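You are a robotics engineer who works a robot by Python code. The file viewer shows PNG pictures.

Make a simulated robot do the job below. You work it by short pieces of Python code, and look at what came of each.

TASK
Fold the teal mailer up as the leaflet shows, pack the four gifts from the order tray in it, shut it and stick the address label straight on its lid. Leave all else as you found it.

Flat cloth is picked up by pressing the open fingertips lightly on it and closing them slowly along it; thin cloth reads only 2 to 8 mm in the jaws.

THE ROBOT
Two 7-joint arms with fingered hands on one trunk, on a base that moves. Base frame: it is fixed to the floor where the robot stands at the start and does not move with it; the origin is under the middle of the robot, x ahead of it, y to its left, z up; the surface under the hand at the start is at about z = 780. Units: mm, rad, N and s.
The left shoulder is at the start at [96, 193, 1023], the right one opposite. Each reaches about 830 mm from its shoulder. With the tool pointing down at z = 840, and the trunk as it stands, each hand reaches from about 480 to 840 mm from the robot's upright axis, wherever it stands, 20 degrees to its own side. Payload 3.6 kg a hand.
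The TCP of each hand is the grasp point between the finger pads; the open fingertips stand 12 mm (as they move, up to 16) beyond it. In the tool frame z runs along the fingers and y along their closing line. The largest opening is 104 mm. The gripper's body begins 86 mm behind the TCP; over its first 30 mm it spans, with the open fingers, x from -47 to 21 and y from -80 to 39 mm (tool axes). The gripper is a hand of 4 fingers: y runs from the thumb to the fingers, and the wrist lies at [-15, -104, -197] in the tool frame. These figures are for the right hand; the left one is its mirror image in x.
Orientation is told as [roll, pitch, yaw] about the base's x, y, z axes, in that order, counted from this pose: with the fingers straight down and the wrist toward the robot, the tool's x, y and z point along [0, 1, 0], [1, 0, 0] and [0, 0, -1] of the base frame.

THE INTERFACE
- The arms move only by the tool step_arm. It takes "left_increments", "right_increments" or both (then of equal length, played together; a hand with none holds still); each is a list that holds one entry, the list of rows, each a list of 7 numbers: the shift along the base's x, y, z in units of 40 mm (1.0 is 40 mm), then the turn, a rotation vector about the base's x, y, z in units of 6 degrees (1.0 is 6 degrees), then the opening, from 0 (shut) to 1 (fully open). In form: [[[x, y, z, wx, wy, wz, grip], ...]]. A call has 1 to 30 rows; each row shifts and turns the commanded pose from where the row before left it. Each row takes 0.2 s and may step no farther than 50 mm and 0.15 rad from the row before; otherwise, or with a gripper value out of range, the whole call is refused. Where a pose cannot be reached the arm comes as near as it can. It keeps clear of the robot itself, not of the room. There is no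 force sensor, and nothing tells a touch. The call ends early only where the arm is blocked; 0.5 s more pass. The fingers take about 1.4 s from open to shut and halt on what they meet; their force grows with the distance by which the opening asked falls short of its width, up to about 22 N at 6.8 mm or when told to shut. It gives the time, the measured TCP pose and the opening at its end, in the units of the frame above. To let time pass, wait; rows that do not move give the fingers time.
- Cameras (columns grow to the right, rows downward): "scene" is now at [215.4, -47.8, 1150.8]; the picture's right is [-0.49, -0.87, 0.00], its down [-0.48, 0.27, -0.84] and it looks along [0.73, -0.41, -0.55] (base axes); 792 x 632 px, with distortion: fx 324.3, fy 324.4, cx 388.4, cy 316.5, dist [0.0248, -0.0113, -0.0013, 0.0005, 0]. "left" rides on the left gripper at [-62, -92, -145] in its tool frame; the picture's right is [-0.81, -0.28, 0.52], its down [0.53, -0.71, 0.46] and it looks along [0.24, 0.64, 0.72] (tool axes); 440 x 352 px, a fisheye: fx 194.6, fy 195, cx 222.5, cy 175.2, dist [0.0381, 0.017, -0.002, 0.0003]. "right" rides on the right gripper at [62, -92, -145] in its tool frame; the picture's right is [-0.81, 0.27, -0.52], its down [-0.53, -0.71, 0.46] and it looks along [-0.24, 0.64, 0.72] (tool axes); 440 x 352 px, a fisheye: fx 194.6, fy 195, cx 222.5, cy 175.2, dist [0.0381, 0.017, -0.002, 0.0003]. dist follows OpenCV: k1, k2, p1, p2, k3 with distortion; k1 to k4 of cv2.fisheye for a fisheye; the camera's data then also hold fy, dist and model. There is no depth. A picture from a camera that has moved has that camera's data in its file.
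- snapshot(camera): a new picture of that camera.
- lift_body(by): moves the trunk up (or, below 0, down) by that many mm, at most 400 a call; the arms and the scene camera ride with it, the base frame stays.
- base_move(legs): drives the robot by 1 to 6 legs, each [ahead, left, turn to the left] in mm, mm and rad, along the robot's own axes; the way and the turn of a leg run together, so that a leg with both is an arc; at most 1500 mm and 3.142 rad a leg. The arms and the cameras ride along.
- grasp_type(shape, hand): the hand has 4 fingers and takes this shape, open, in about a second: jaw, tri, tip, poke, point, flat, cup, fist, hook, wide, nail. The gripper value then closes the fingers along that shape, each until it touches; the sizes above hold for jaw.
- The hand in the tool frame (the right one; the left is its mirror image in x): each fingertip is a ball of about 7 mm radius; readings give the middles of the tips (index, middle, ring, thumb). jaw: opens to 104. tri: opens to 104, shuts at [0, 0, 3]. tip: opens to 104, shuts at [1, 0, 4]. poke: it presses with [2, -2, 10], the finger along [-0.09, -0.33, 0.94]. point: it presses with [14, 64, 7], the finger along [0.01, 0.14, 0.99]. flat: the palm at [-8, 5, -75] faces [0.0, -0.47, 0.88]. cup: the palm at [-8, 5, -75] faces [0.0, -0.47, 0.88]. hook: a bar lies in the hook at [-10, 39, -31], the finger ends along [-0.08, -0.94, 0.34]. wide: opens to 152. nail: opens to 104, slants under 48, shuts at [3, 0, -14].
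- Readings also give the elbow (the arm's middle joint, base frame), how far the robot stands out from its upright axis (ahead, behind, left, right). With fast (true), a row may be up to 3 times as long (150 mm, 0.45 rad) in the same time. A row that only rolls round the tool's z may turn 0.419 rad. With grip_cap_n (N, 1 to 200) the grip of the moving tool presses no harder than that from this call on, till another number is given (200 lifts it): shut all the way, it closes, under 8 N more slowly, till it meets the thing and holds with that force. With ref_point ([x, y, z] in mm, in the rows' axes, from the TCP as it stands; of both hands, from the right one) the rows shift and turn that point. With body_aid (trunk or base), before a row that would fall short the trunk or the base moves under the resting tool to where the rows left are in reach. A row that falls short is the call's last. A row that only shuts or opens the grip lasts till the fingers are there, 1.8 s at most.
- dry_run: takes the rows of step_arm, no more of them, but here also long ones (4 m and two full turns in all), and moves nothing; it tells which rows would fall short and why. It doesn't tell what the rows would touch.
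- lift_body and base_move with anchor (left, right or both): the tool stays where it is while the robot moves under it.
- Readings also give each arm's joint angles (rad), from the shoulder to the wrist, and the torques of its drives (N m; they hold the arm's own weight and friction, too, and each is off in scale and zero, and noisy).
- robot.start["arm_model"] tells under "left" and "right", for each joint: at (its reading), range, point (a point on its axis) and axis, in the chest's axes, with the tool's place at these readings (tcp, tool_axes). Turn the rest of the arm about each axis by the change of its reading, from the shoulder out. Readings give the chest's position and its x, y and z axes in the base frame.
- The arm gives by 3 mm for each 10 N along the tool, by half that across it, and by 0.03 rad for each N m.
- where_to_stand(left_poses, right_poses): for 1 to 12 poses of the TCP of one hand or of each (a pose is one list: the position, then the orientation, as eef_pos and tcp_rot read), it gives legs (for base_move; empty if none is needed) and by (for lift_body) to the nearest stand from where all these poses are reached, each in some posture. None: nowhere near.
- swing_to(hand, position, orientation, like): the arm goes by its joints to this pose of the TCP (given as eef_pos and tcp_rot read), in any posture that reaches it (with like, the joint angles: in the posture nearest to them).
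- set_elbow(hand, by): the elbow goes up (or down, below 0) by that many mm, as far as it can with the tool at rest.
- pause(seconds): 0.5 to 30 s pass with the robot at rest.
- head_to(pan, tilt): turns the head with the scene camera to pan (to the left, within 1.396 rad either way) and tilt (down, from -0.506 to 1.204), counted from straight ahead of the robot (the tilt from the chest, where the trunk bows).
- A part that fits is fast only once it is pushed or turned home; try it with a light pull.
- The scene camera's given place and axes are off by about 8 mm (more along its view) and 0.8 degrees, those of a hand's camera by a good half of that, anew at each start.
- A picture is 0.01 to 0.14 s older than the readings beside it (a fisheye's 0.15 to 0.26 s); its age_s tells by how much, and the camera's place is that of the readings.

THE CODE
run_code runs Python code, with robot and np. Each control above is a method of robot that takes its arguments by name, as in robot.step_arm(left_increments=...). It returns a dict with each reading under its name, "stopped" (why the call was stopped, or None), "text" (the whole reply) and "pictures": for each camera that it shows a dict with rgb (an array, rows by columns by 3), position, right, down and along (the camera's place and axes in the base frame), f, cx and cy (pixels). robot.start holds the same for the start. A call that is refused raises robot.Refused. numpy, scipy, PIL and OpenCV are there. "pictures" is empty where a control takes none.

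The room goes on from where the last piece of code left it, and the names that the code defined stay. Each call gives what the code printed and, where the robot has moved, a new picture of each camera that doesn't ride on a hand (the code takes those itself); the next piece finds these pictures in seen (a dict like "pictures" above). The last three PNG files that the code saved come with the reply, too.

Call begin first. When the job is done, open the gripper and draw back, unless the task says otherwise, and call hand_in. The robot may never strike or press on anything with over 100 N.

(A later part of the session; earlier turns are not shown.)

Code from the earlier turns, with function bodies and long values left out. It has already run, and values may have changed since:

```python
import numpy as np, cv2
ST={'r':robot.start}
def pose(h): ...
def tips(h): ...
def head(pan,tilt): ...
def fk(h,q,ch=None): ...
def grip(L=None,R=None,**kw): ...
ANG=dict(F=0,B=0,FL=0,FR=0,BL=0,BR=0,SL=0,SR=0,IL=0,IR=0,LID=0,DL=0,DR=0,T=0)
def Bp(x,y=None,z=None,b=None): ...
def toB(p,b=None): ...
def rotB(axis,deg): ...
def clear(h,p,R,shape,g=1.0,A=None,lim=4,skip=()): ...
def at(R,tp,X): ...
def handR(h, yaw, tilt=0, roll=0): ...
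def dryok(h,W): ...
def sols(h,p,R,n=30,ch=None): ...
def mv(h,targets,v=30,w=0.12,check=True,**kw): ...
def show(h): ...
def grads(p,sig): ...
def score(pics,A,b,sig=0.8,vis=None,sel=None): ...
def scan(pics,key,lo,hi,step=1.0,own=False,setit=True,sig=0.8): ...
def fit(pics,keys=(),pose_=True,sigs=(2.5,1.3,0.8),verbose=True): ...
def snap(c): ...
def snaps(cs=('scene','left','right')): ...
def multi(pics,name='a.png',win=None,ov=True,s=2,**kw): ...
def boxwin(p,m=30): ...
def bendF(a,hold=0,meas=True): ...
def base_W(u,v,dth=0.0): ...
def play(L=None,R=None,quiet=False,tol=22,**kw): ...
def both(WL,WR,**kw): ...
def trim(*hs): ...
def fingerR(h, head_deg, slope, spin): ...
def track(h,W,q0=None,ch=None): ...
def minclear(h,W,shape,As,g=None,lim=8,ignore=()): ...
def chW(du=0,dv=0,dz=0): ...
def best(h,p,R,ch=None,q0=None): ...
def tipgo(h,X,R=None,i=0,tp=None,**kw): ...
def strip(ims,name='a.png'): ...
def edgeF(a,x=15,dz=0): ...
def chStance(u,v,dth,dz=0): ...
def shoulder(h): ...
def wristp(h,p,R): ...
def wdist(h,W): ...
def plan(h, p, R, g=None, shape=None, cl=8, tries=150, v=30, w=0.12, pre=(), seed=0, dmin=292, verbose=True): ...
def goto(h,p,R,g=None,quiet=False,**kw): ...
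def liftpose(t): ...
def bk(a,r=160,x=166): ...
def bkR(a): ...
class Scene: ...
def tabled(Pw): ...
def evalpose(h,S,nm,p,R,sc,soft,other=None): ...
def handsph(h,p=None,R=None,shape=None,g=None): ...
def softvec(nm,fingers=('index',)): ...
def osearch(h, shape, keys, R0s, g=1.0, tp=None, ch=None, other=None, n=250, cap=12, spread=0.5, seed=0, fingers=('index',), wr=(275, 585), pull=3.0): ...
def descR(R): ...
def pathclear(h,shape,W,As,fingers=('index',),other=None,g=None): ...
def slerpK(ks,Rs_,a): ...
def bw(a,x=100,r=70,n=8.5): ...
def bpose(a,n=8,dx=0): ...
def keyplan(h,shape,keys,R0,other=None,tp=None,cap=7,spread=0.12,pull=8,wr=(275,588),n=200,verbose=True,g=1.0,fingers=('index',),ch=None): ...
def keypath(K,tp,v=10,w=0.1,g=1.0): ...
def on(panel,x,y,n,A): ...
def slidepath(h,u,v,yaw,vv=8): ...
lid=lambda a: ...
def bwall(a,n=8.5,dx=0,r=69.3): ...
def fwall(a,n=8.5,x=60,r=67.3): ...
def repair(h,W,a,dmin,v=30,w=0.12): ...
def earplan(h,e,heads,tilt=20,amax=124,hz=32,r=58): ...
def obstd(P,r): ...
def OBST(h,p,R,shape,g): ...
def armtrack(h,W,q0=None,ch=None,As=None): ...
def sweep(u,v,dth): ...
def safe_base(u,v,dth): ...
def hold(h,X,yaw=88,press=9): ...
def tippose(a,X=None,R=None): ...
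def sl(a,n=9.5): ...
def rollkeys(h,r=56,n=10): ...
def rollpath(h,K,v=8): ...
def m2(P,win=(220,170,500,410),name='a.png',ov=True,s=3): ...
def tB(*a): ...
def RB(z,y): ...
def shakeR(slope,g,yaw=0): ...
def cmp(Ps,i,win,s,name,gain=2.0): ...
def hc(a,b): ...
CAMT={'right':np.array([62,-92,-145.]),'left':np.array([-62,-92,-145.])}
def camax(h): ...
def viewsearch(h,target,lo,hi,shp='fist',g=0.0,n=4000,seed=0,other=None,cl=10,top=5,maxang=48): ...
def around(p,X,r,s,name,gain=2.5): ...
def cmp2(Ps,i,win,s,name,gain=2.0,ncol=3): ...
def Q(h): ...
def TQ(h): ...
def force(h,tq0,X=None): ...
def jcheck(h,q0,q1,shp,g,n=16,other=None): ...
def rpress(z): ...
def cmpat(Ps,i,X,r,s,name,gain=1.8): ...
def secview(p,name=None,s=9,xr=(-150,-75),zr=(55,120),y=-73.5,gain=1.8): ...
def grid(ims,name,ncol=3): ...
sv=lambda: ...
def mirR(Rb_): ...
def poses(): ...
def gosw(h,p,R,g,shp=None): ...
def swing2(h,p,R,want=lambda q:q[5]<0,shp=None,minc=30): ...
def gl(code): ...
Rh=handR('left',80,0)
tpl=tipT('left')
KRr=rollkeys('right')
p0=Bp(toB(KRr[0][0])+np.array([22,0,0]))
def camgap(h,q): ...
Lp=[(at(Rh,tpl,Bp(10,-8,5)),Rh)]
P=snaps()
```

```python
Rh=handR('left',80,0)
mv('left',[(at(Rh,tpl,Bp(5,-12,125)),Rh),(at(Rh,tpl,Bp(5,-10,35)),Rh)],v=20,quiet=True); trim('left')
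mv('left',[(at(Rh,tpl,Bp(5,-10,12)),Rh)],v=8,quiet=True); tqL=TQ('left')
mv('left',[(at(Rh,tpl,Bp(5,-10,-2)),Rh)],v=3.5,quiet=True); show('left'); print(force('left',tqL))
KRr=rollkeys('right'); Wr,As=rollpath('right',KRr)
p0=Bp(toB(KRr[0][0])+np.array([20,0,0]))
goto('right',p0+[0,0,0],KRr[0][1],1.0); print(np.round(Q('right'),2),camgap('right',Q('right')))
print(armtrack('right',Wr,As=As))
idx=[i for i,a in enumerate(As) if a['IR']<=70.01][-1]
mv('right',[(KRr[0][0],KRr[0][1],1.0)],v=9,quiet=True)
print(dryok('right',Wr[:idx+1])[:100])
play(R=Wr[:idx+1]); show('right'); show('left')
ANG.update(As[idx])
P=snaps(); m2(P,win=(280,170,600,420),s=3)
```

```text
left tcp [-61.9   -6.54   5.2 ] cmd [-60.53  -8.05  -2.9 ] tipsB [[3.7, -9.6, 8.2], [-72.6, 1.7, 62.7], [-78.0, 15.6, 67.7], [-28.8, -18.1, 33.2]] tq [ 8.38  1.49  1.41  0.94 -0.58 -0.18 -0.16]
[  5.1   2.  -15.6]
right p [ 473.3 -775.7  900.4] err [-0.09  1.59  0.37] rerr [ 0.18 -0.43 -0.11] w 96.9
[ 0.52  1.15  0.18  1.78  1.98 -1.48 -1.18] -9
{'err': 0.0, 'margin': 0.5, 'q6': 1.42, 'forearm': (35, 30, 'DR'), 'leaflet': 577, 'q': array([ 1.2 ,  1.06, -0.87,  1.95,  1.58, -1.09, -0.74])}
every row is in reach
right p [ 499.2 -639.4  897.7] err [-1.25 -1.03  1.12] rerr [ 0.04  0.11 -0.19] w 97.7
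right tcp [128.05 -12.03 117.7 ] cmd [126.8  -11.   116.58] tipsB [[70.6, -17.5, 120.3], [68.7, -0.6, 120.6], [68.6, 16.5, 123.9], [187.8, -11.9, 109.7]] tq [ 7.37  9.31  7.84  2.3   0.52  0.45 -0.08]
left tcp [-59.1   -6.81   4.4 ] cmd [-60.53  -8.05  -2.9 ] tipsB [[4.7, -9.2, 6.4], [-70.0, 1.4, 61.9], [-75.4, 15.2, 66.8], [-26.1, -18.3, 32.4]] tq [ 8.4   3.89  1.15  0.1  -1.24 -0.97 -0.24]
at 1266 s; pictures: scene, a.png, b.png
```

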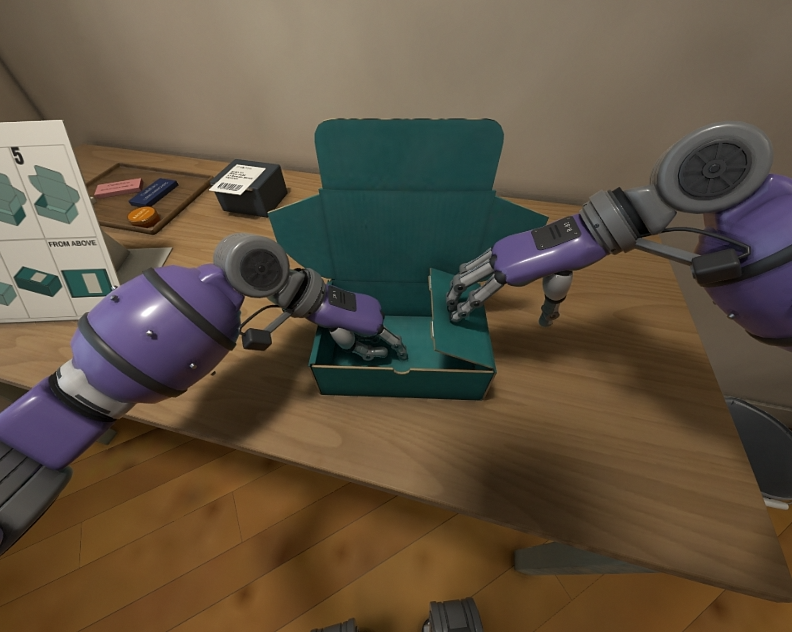

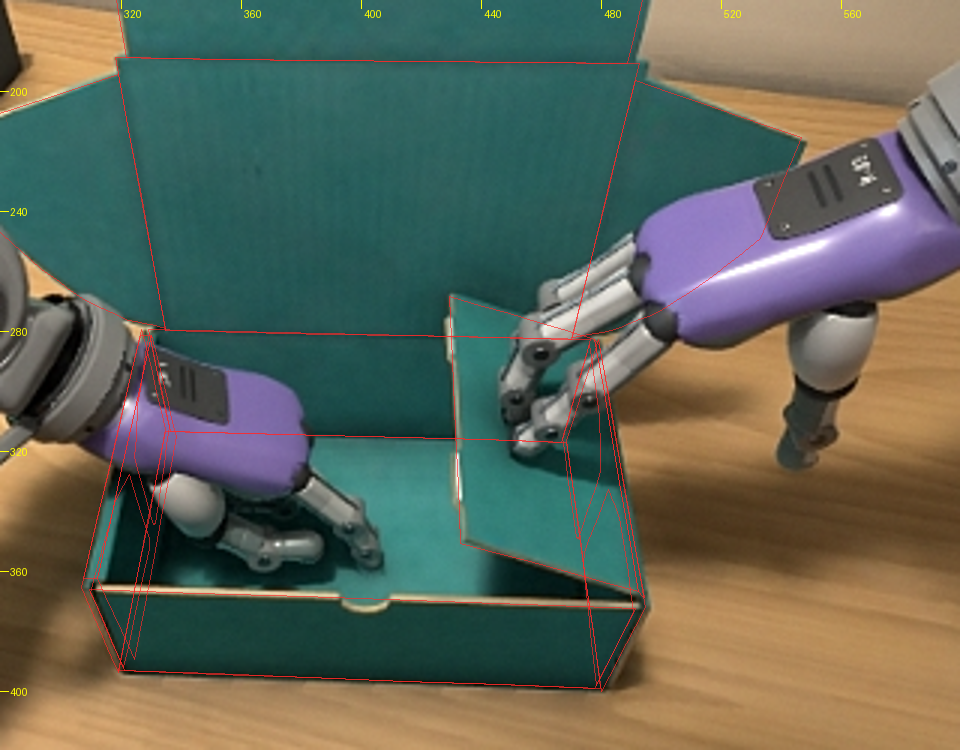

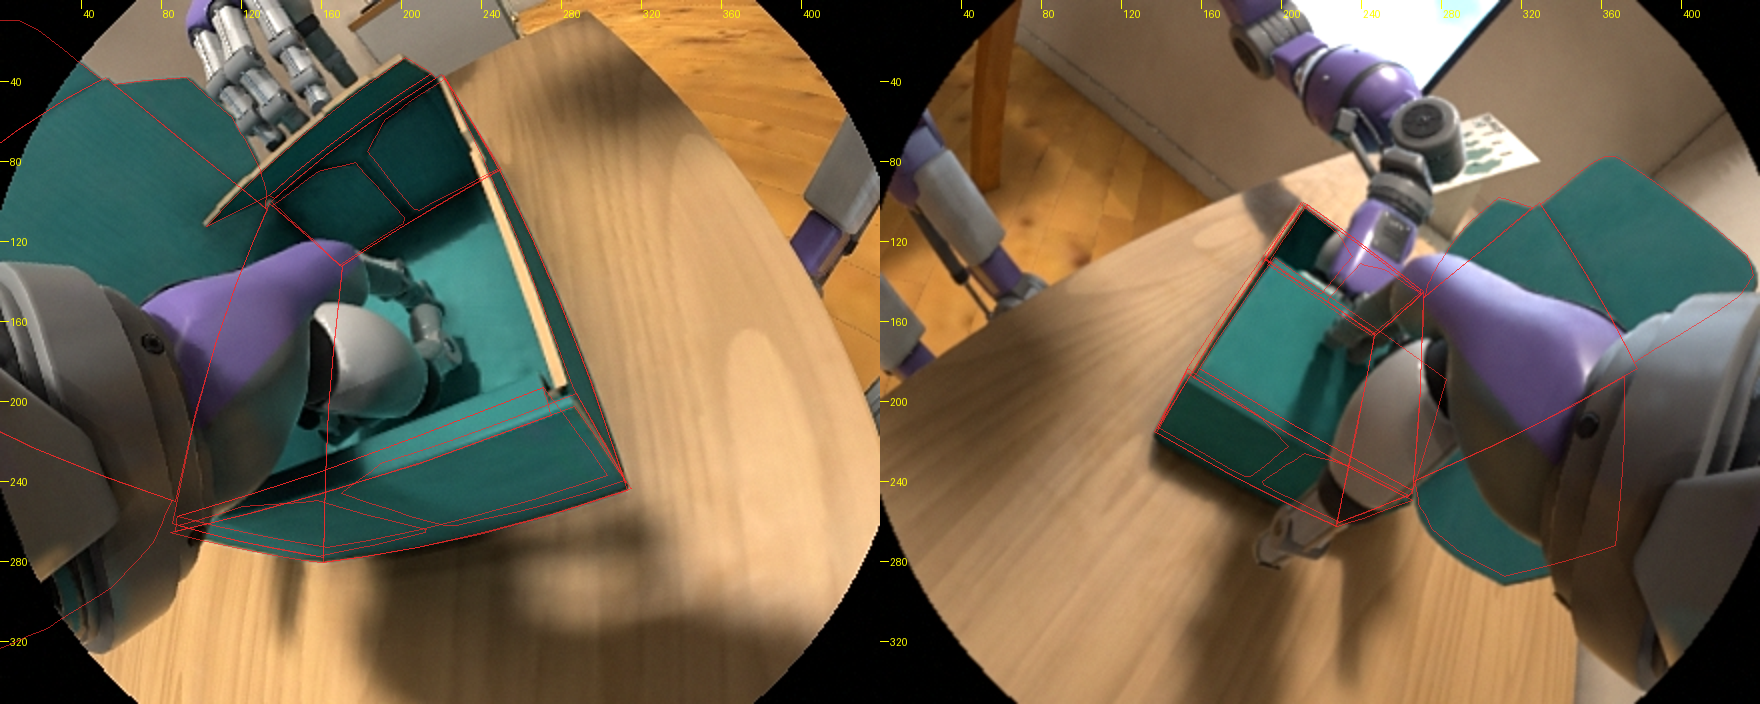

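```python
idx2=[i for i,a in enumerate(As) if a['IR']<=135.01][-1]
play(R=Wr[idx+1:idx2+1],grip_cap_n=14); show('right'); show('left')
ANG.update(As[idx2])
P=snaps(); m2(P,win=(280,170,600,420),s=3)
```

```text
right p [ 503.3 -611.   840.2] err [-2.7  -1.13  1.13] rerr [-0.29  0.29 -0.26] w 43.4
right tcp [ 99.39 -13.43  60.2 ] cmd [ 97.76 -11.    59.07] tipsB [[71.4, -19.0, 56.8], [70.1, -1.9, 55.5], [71.9, 14.2, 59.8], [127.8, -14.2, 57.6]] tq [ 6.94  7.93  6.48  2.6   0.34  0.25 -0.04]
left tcp [-59.08  -6.91   4.5 ] cmd [-60.53  -8.05  -2.9 ] tipsB [[4.7, -9.3, 6.5], [-69.9, 1.3, 62.0], [-75.4, 15.1, 66.9], [-26.0, -18.4, 32.5]] tq [ 8.6   4.    1.33  0.23 -1.32 -0.99 -0.2 ]
at 1271 s; pictures: scene, a.png, b.png
```

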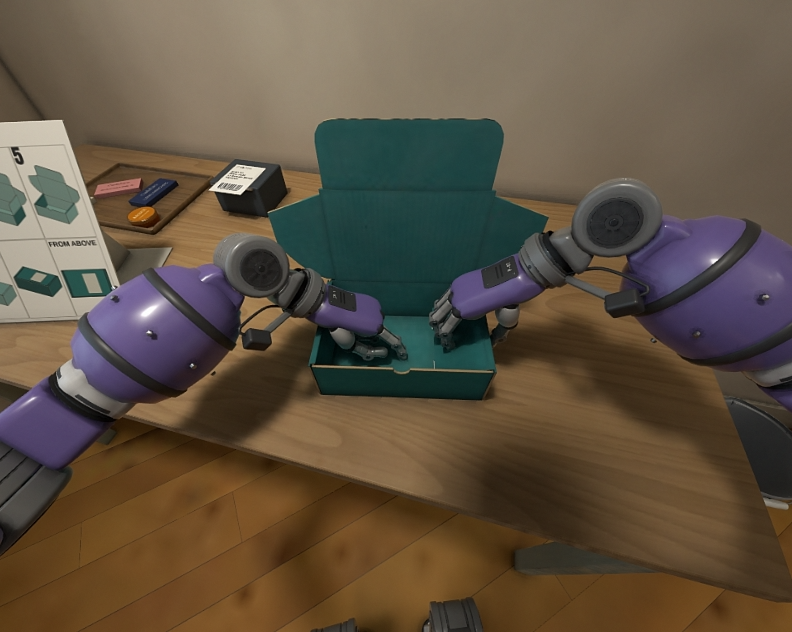

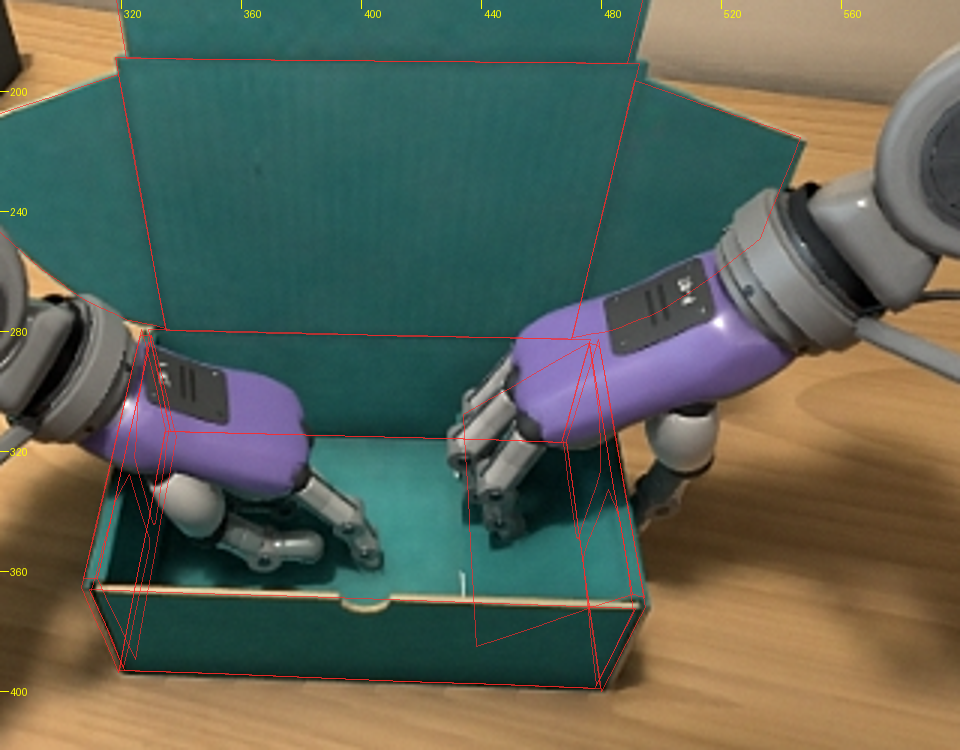

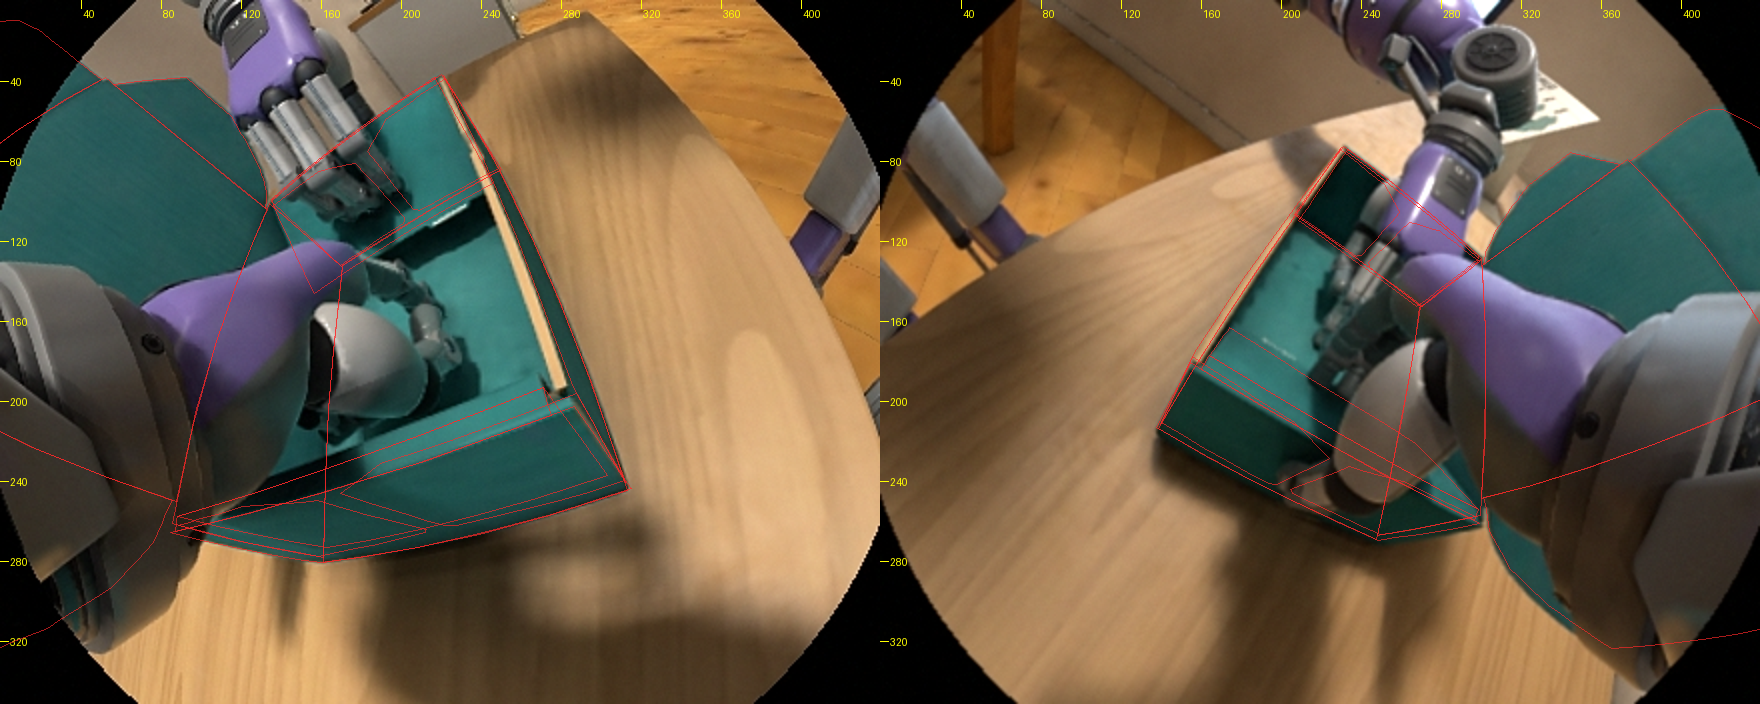

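```python
tqR=TQ('right')
for w,a in zip(Wr[idx2+1:],As[idx2+1:]):
    play(R=[w,w],quiet=True); T=[toB(t) for t in tips('right')]
    print(round(a['IR']),round(w[2]*104,1),ST['r']['right_width'],np.round(T[1],1),np.round(T[3],1),force('right',tqR))
grip(R=0.0); show('right')
ANG.update(IR=179,SR=90)
P=snaps(); m2(P,win=(280,170,600,420),s=3)
around(P[1],(110,-40,10),40,10,'c.png',gain=2.2)
```

```text
142 42.7 42.6 [73.4 -1.9 48.5] [129.9 -13.8  50.6] [ 3.8 -0.5  2.4]
150 37.9 37.4 [79.  -1.5 44.2] [127.9 -13.   44.7] [1.3 0.9 1.8]
158 31.8 29.9 [87.3 -1.  40.2] [126.9 -13.2  41.9] [-2.9  1.4 -0.1]
165 25.7 26.5 [91.  -1.1 38.8] [126.6 -12.2  39.3] [-1.1  0.9 -1.7]
178 13.7 25.6 [90.7 -1.2 35.5] [127.8 -12.6  36.3] [ 9.6 -0.8 -7.3]
right p [ 501.9 -624.5  818.3] err [-0.87  1.97  5.1 ] rerr [ 0.5  -0.16 -0.08] w 26.0
right tcp [112.91 -12.23  38.3 ] cmd [114.67 -11.    33.2 ] tipsB [[93.2, -17.6, 35.3], [91.0, -1.2, 35.4], [92.8, 15.0, 38.2], [128.1, -12.6, 36.2]] tq [ 4.13 12.35  4.1  -0.2  -1.17 -0.99 -0.15]
at 1276 s; pictures: scene, a.png, b.png, c.png
```

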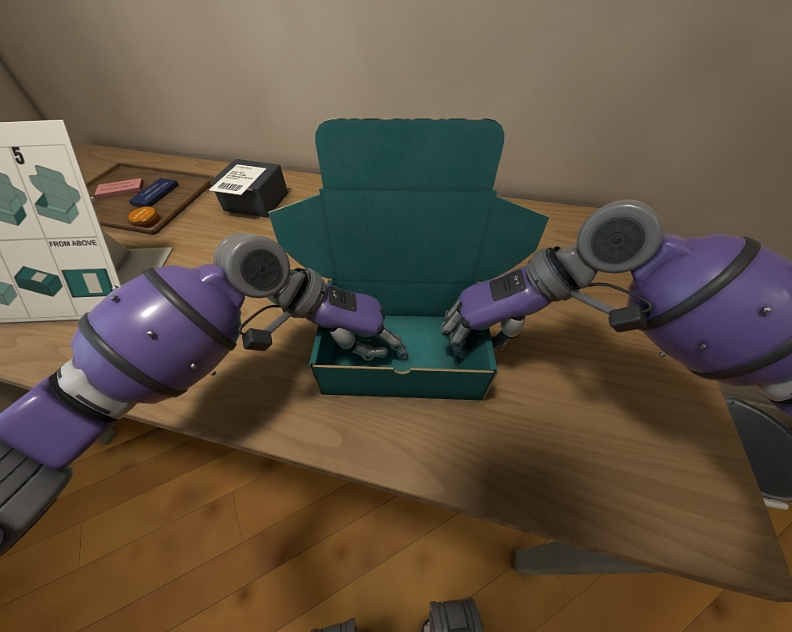

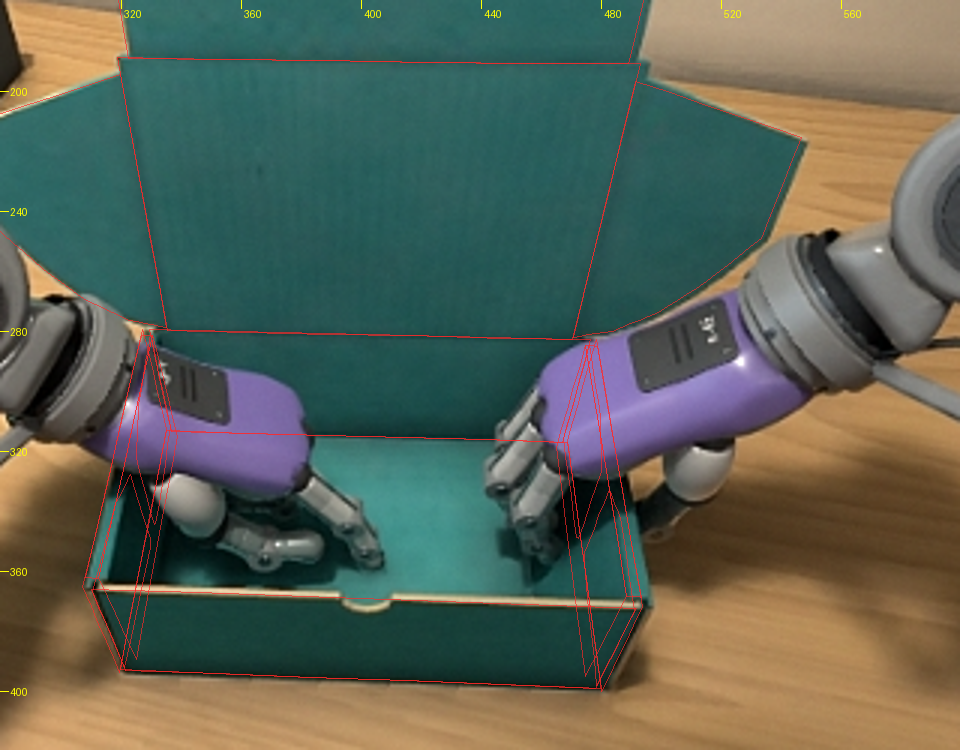

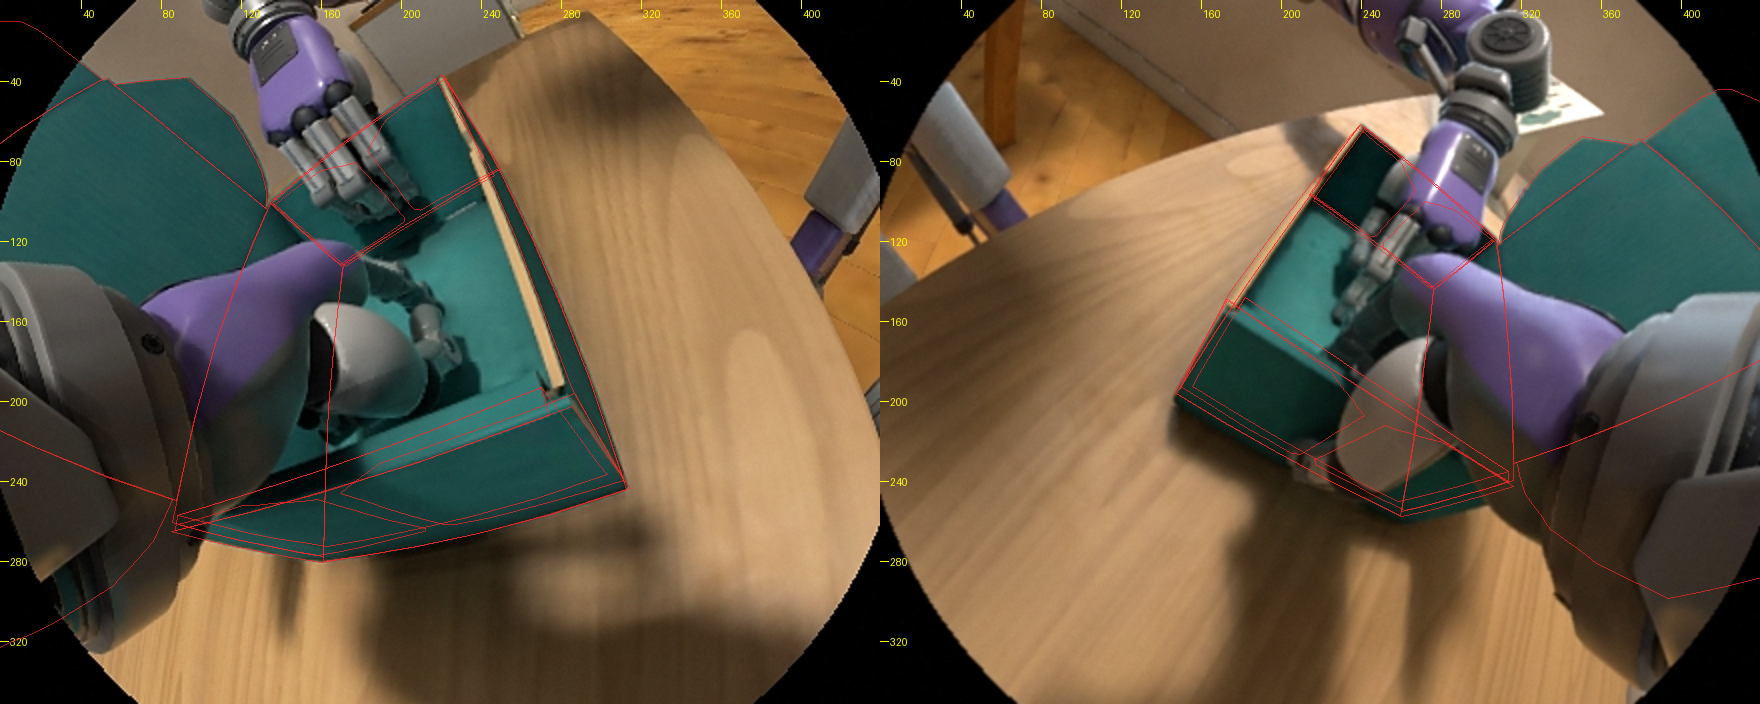

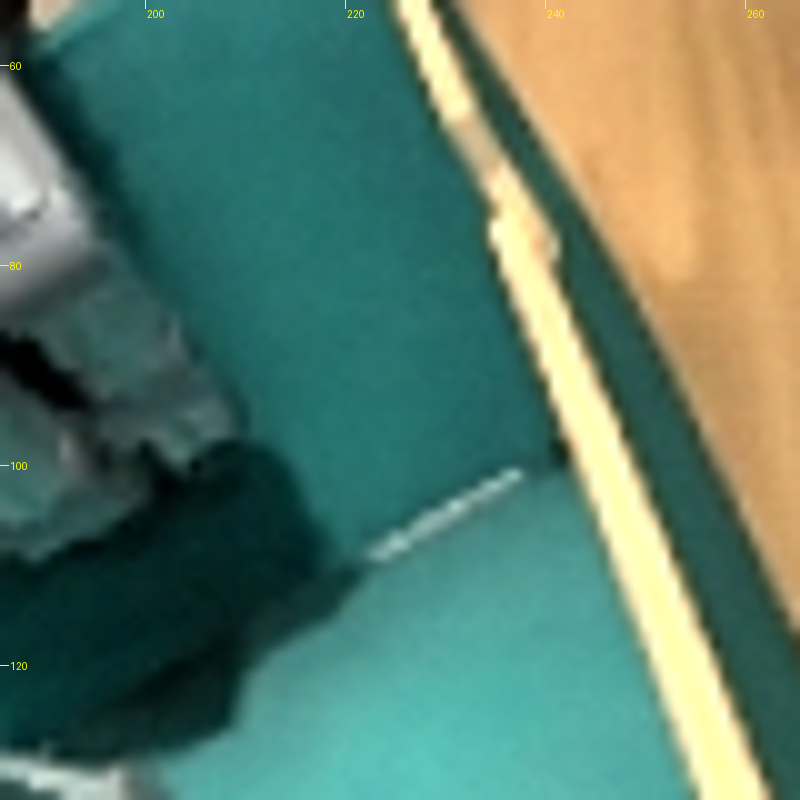

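```python
RR=Wr[-1][1]
play(R=[(Bp(110,-11,37),RR,0.30)]*2,quiet=True)
mv('right',[(Bp(107,-11,22),RR,0.33)],v=4,quiet=True); show('right'); tqR=TQ('right')
play(R=[(Bp(109,-11,22),RR,0.2),(Bp(111,-11,22),RR,0.1),(Bp(113,-11,22),RR,0.0)],quiet=True,grip_cap_n=200); grip(R=0.0)
show('right'); print(force('right',tqR)); show('left')
P=snaps(); m2(P,win=(280,170,600,420),s=3)
around(P[1],(110,-40,10),40,10,'c.png',gain=2.2)
```

```text
right tcp [109.45 -12.8   22.4 ] cmd [107. -11.  22.] tipsB [[85.8, -17.3, 17.8], [84.5, -1.2, 19.4], [85.0, 13.7, 21.6], [129.3, -13.7, 19.3]] tq [ 7.98  8.77  7.74  2.96  0.34  0.25 -0.05]
right p [ 500.8 -628.2  800.5] err [-2.29 -3.37 -1.5 ] rerr [-0.36  0.25 -0.14] w 18.7
right tcp [116.75 -12.6   20.5 ] cmd [113. -11.  22.] tipsB [[101.5, -17.0, 16.9], [99.7, -1.4, 17.5], [99.5, 14.2, 20.8], [127.1, -12.6, 18.7]] tq [ 8.27  8.2   8.09  3.45  0.77  0.6  -0.03]
[-1.2 -0.3  1.3]
left tcp [-58.92  -6.67   4.7 ] cmd [-60.53  -8.05  -2.9 ] tipsB [[4.2, -9.4, 7.0], [-69.9, 1.5, 62.2], [-75.3, 15.3, 67.1], [-25.9, -18.2, 32.8]] tq [ 8.18  4.11  1.09  0.13 -1.26 -1.01 -0.25]
at 1280 s; pictures: scene, a.png, b.png, c.png
```

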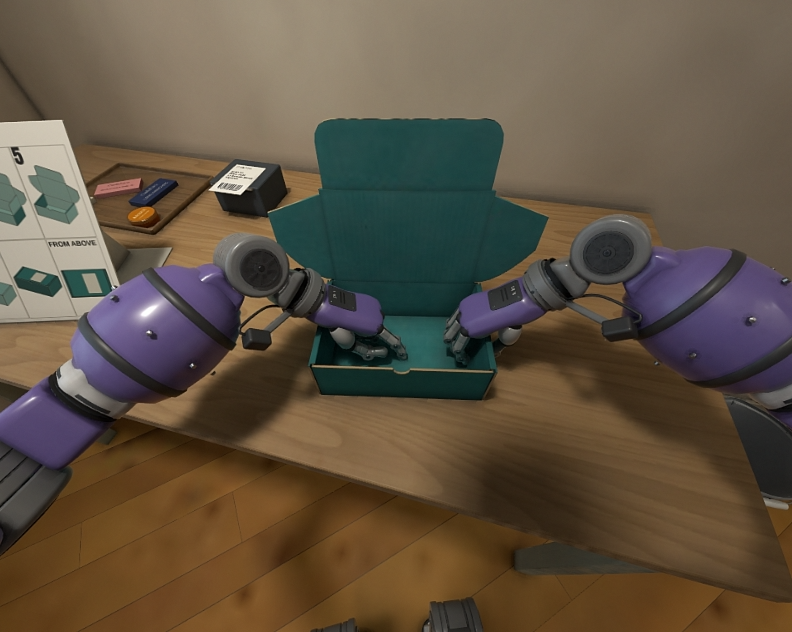

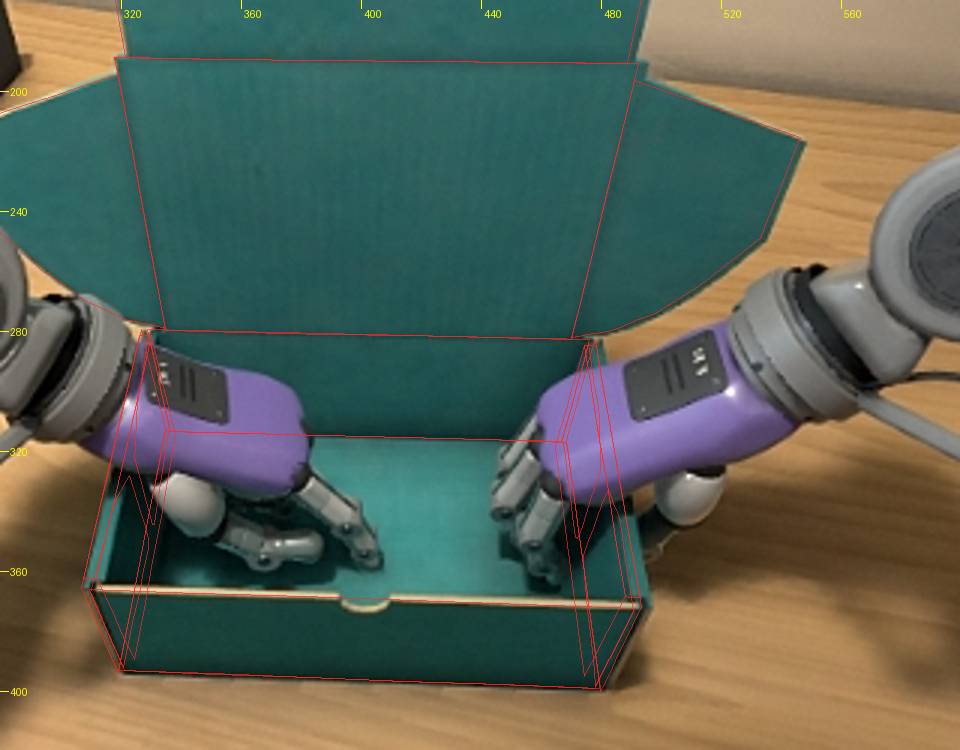

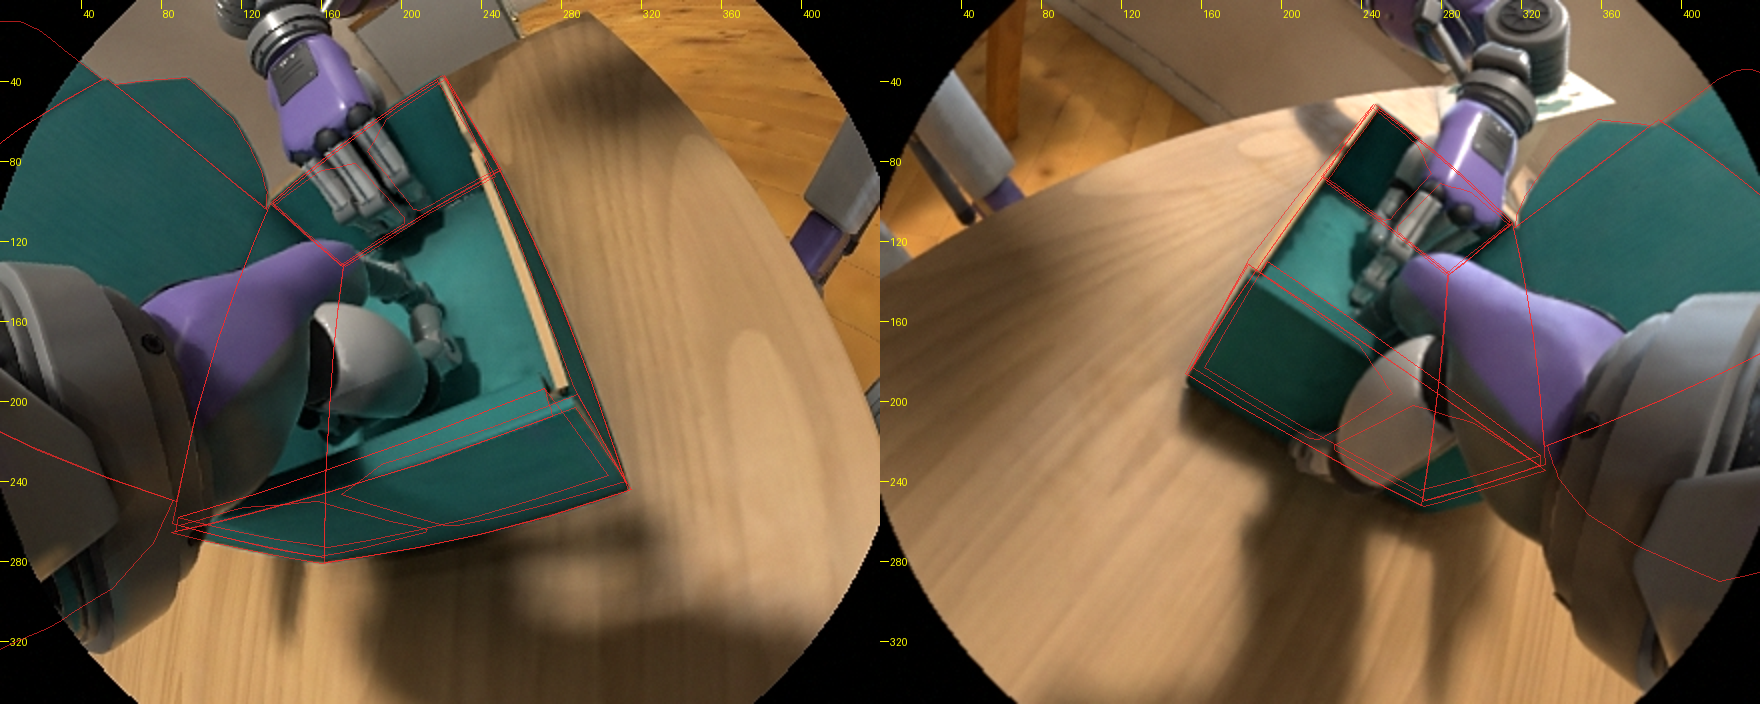

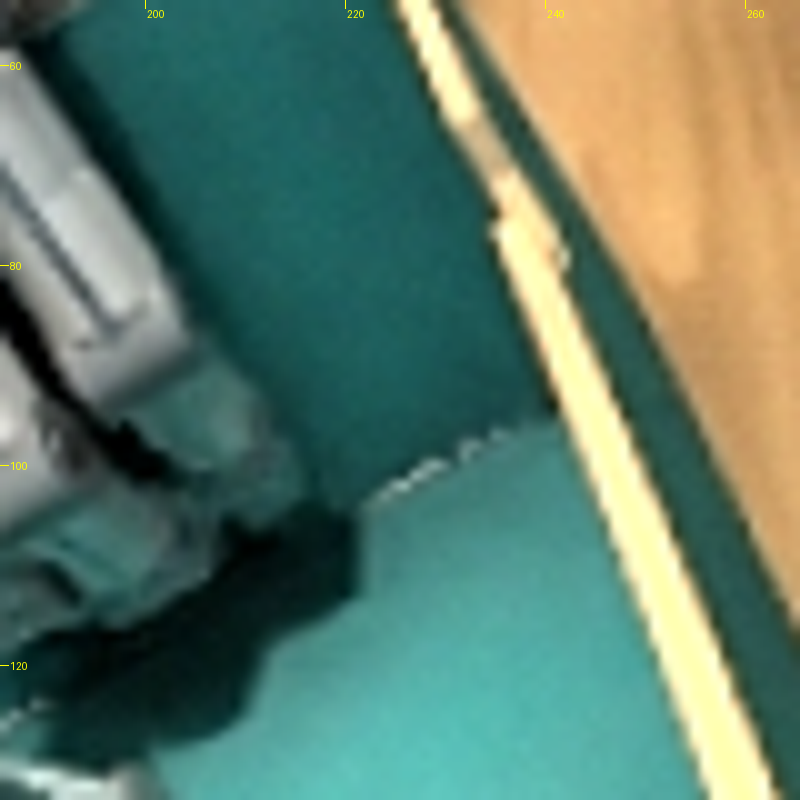

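```python
def st_():
    T=[toB(t) for t in tips('right')]; print(ST['r']['right_width'],np.round(T[0],1),np.round(T[1],1),np.round(T[3],1),force('right',tqR))
grip(R=0.0); st_()
for t in (4,8,12):
    mv('right',[(Bp(114,-11,23),handR('right',90,t),0.0)],w=0.035,quiet=True); st_()
grip(R=0.0); st_()
P=snaps(); m2(P,win=(280,170,600,420),s=3)
around(P[1],(110,-40,10),40,10,'c.png',gain=2.2)
```

```text
right p [ 500.7 -628.5  800.4] err [-2.39 -3.67 -1.6 ] rerr [-0.36  0.25 -0.14] w 17.7
17.7 [102.5 -17.6  17.6] [100.9  -1.4  17.6] [127.2 -13.4  19.1] [-2.2  0.3  0.7]
14.2 [106.3 -18.3  17.9] [105.7  -2.8  19.7] [126.1 -13.8  18.9] [-4.4 -0.6  3.9]
11.6 [108.1 -18.1  19.1] [106.7  -1.2  19.6] [126.1 -14.2  18.5] [-3.4 -2.5  3.8]
11.5 [106.7 -17.4  20.9] [106.7  -0.3  21.4] [126.  -13.2  18.9] [-6.  -2.1  2.8]
right p [ 500.7 -630.7  801.5] err [-2.2  -4.89 -1.5 ] rerr [-0.57  0.51  0.11] w 11.6
11.6 [106.7 -17.   20.7] [106.6  -0.6  21.4] [126.  -11.8  19.3] [-5.2 -1.9  3.1]
at 1283 s; pictures: scene, a.png, b.png, c.png
```

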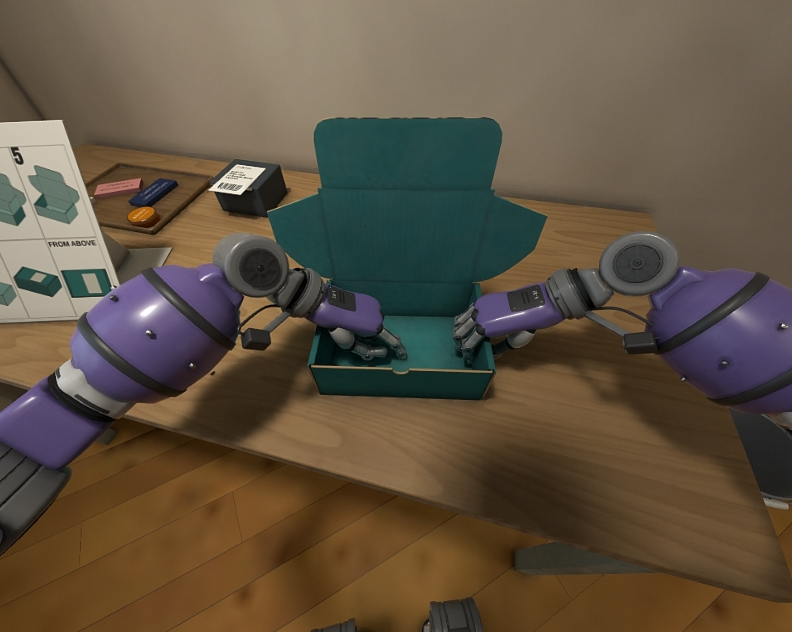

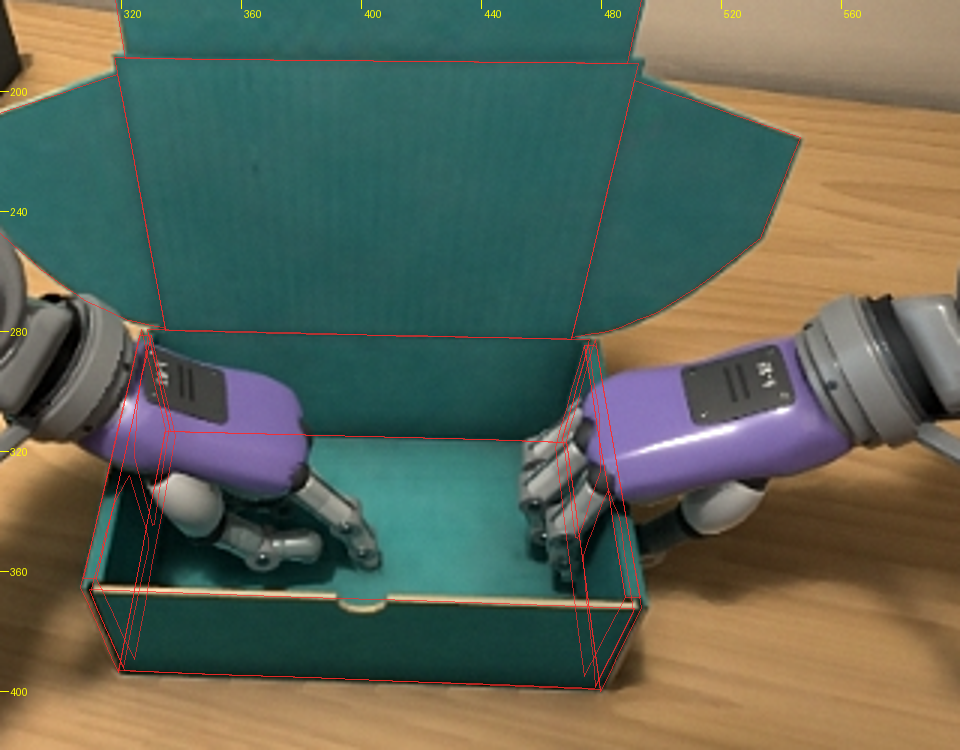

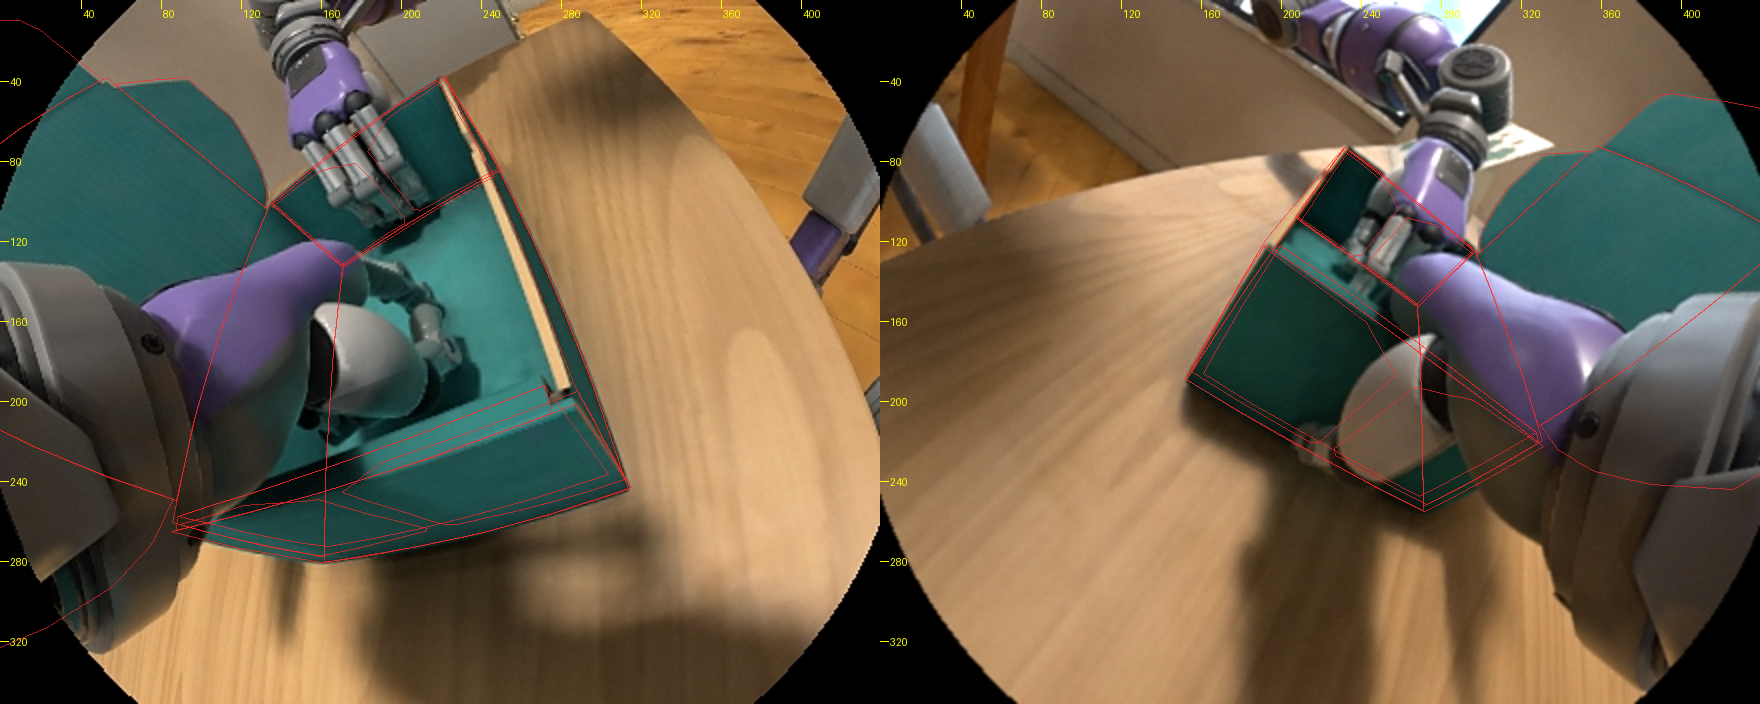

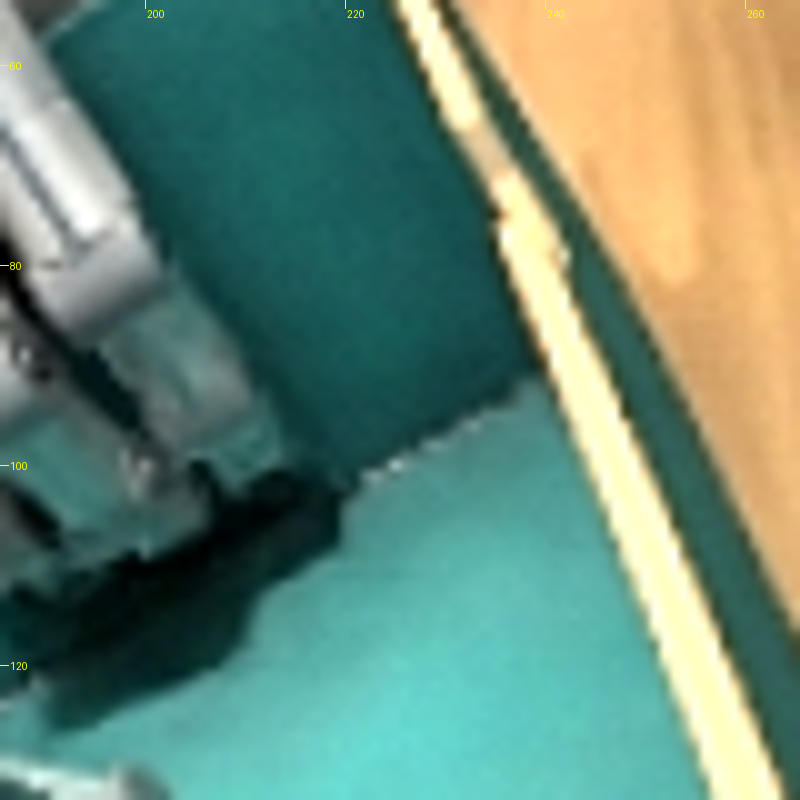

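```python
RR2=handR('right',90,12); RR3=rotB([1,0,0],-13)@RR2
print(clear('right',Bp(114,-16,20),RR3,'jaw',0.1,lim=20), hc(handsph('left'),handsph('right',Bp(114,-16,15),RR3,'jaw',0.1)))
play(R=[(Bp(113,-11,24),RR2,0.13)]*2,quiet=True,grip_cap_n=8)
mv('right',[(Bp(112.5,-15,30),RR3,0.13)],v=4,w=0.06,quiet=True)
grip(R=0.0,grip_cap_n=12); show('right'); tqR=TQ('right')
xc=112.5
for z in (25,21,17,13,9,5,1,-3,-7):
    mv('right',[(Bp(xc,-15,z),RR3,0.0)],v=2.1,quiet=True); F=force('right',tqR); print(z,np.round(toB(pose('right')[0]),1),end=' '); st_()
    if F[2]<-33: break
P=snaps(); m2(P,win=(280,170,600,420),s=3,ov=False)
around(P[1],(110,-40,10),40,10,'c.png',gain=2.2)
```

```text
{'base': ('ring_tip', 6.4), 'FR': ('thumb_tip', 0.8), 'BR': ('palm', 1.0), 'SR': ('palm', -3.4), 'PR': ('palm', -3.5), 'IR': ('palm', -2.7), 'table': ('thumb_tip', 7.6)} 71.92872141441588
right p [ 497.5 -628.   807.9] err [-1.76 -4.43 -2.1 ] rerr [-0.22  0.07 -0.21] w 10.8
right tcp [117.18 -15.88  27.9 ] cmd [112.5 -15.   30. ] tipsB [[107.0, -22.3, 29.1], [106.1, -5.3, 24.9], [103.4, 11.5, 24.9], [127.0, -15.7, 23.2]] tq [8.49 7.54 7.79 4.16 1.71 0.45 0.04]
25 [116.9 -15.6  26.7] 11.2 [106.5 -20.6  27.1] [106.4  -5.2  23.6] [126.7 -15.4  22. ] [-4.1  1.3 -8.7]
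21 [116.4 -15.2  25.8] 11.4 [106.  -20.2  26.2] [105.9  -4.7  22.7] [124.3 -15.5  21.8] [ -5.2   0.9 -13.9]
17 [118.3 -14.2  22. ] 11.4 [107.8 -19.2  22.4] [107.7  -3.8  18.9] [126.1 -14.6  18. ] [ -7.8   1.  -15.1]
13 [117.9 -14.9  18.1] 10.7 [107.4 -19.9  18.4] [106.3  -4.7  14.5] [125.8 -15.2  14.1] [ -4.2  -0.2 -15.2]
9 [118.  -15.8  16.1] 10.7 [107.5 -20.8  16.4] [107.4  -3.7  13.4] [126.4 -17.1  12.4] [ -4.9   0.  -20.2]
5 [117.6 -14.3  16.1] 10.8 [107.1 -19.3  16.4] [106.9  -3.7  12.7] [126.  -15.5  12.4] [ -8.1   1.3 -26.9]
1 [117.2 -13.8  14.7] 10.8 [106.7 -18.8  15. ] [106.5  -3.2  11.4] [126.  -16.6  11.8] [ -9.2   2.1 -35.1]
at 1292 s; pictures: scene, a.png, b.png, c.png
```

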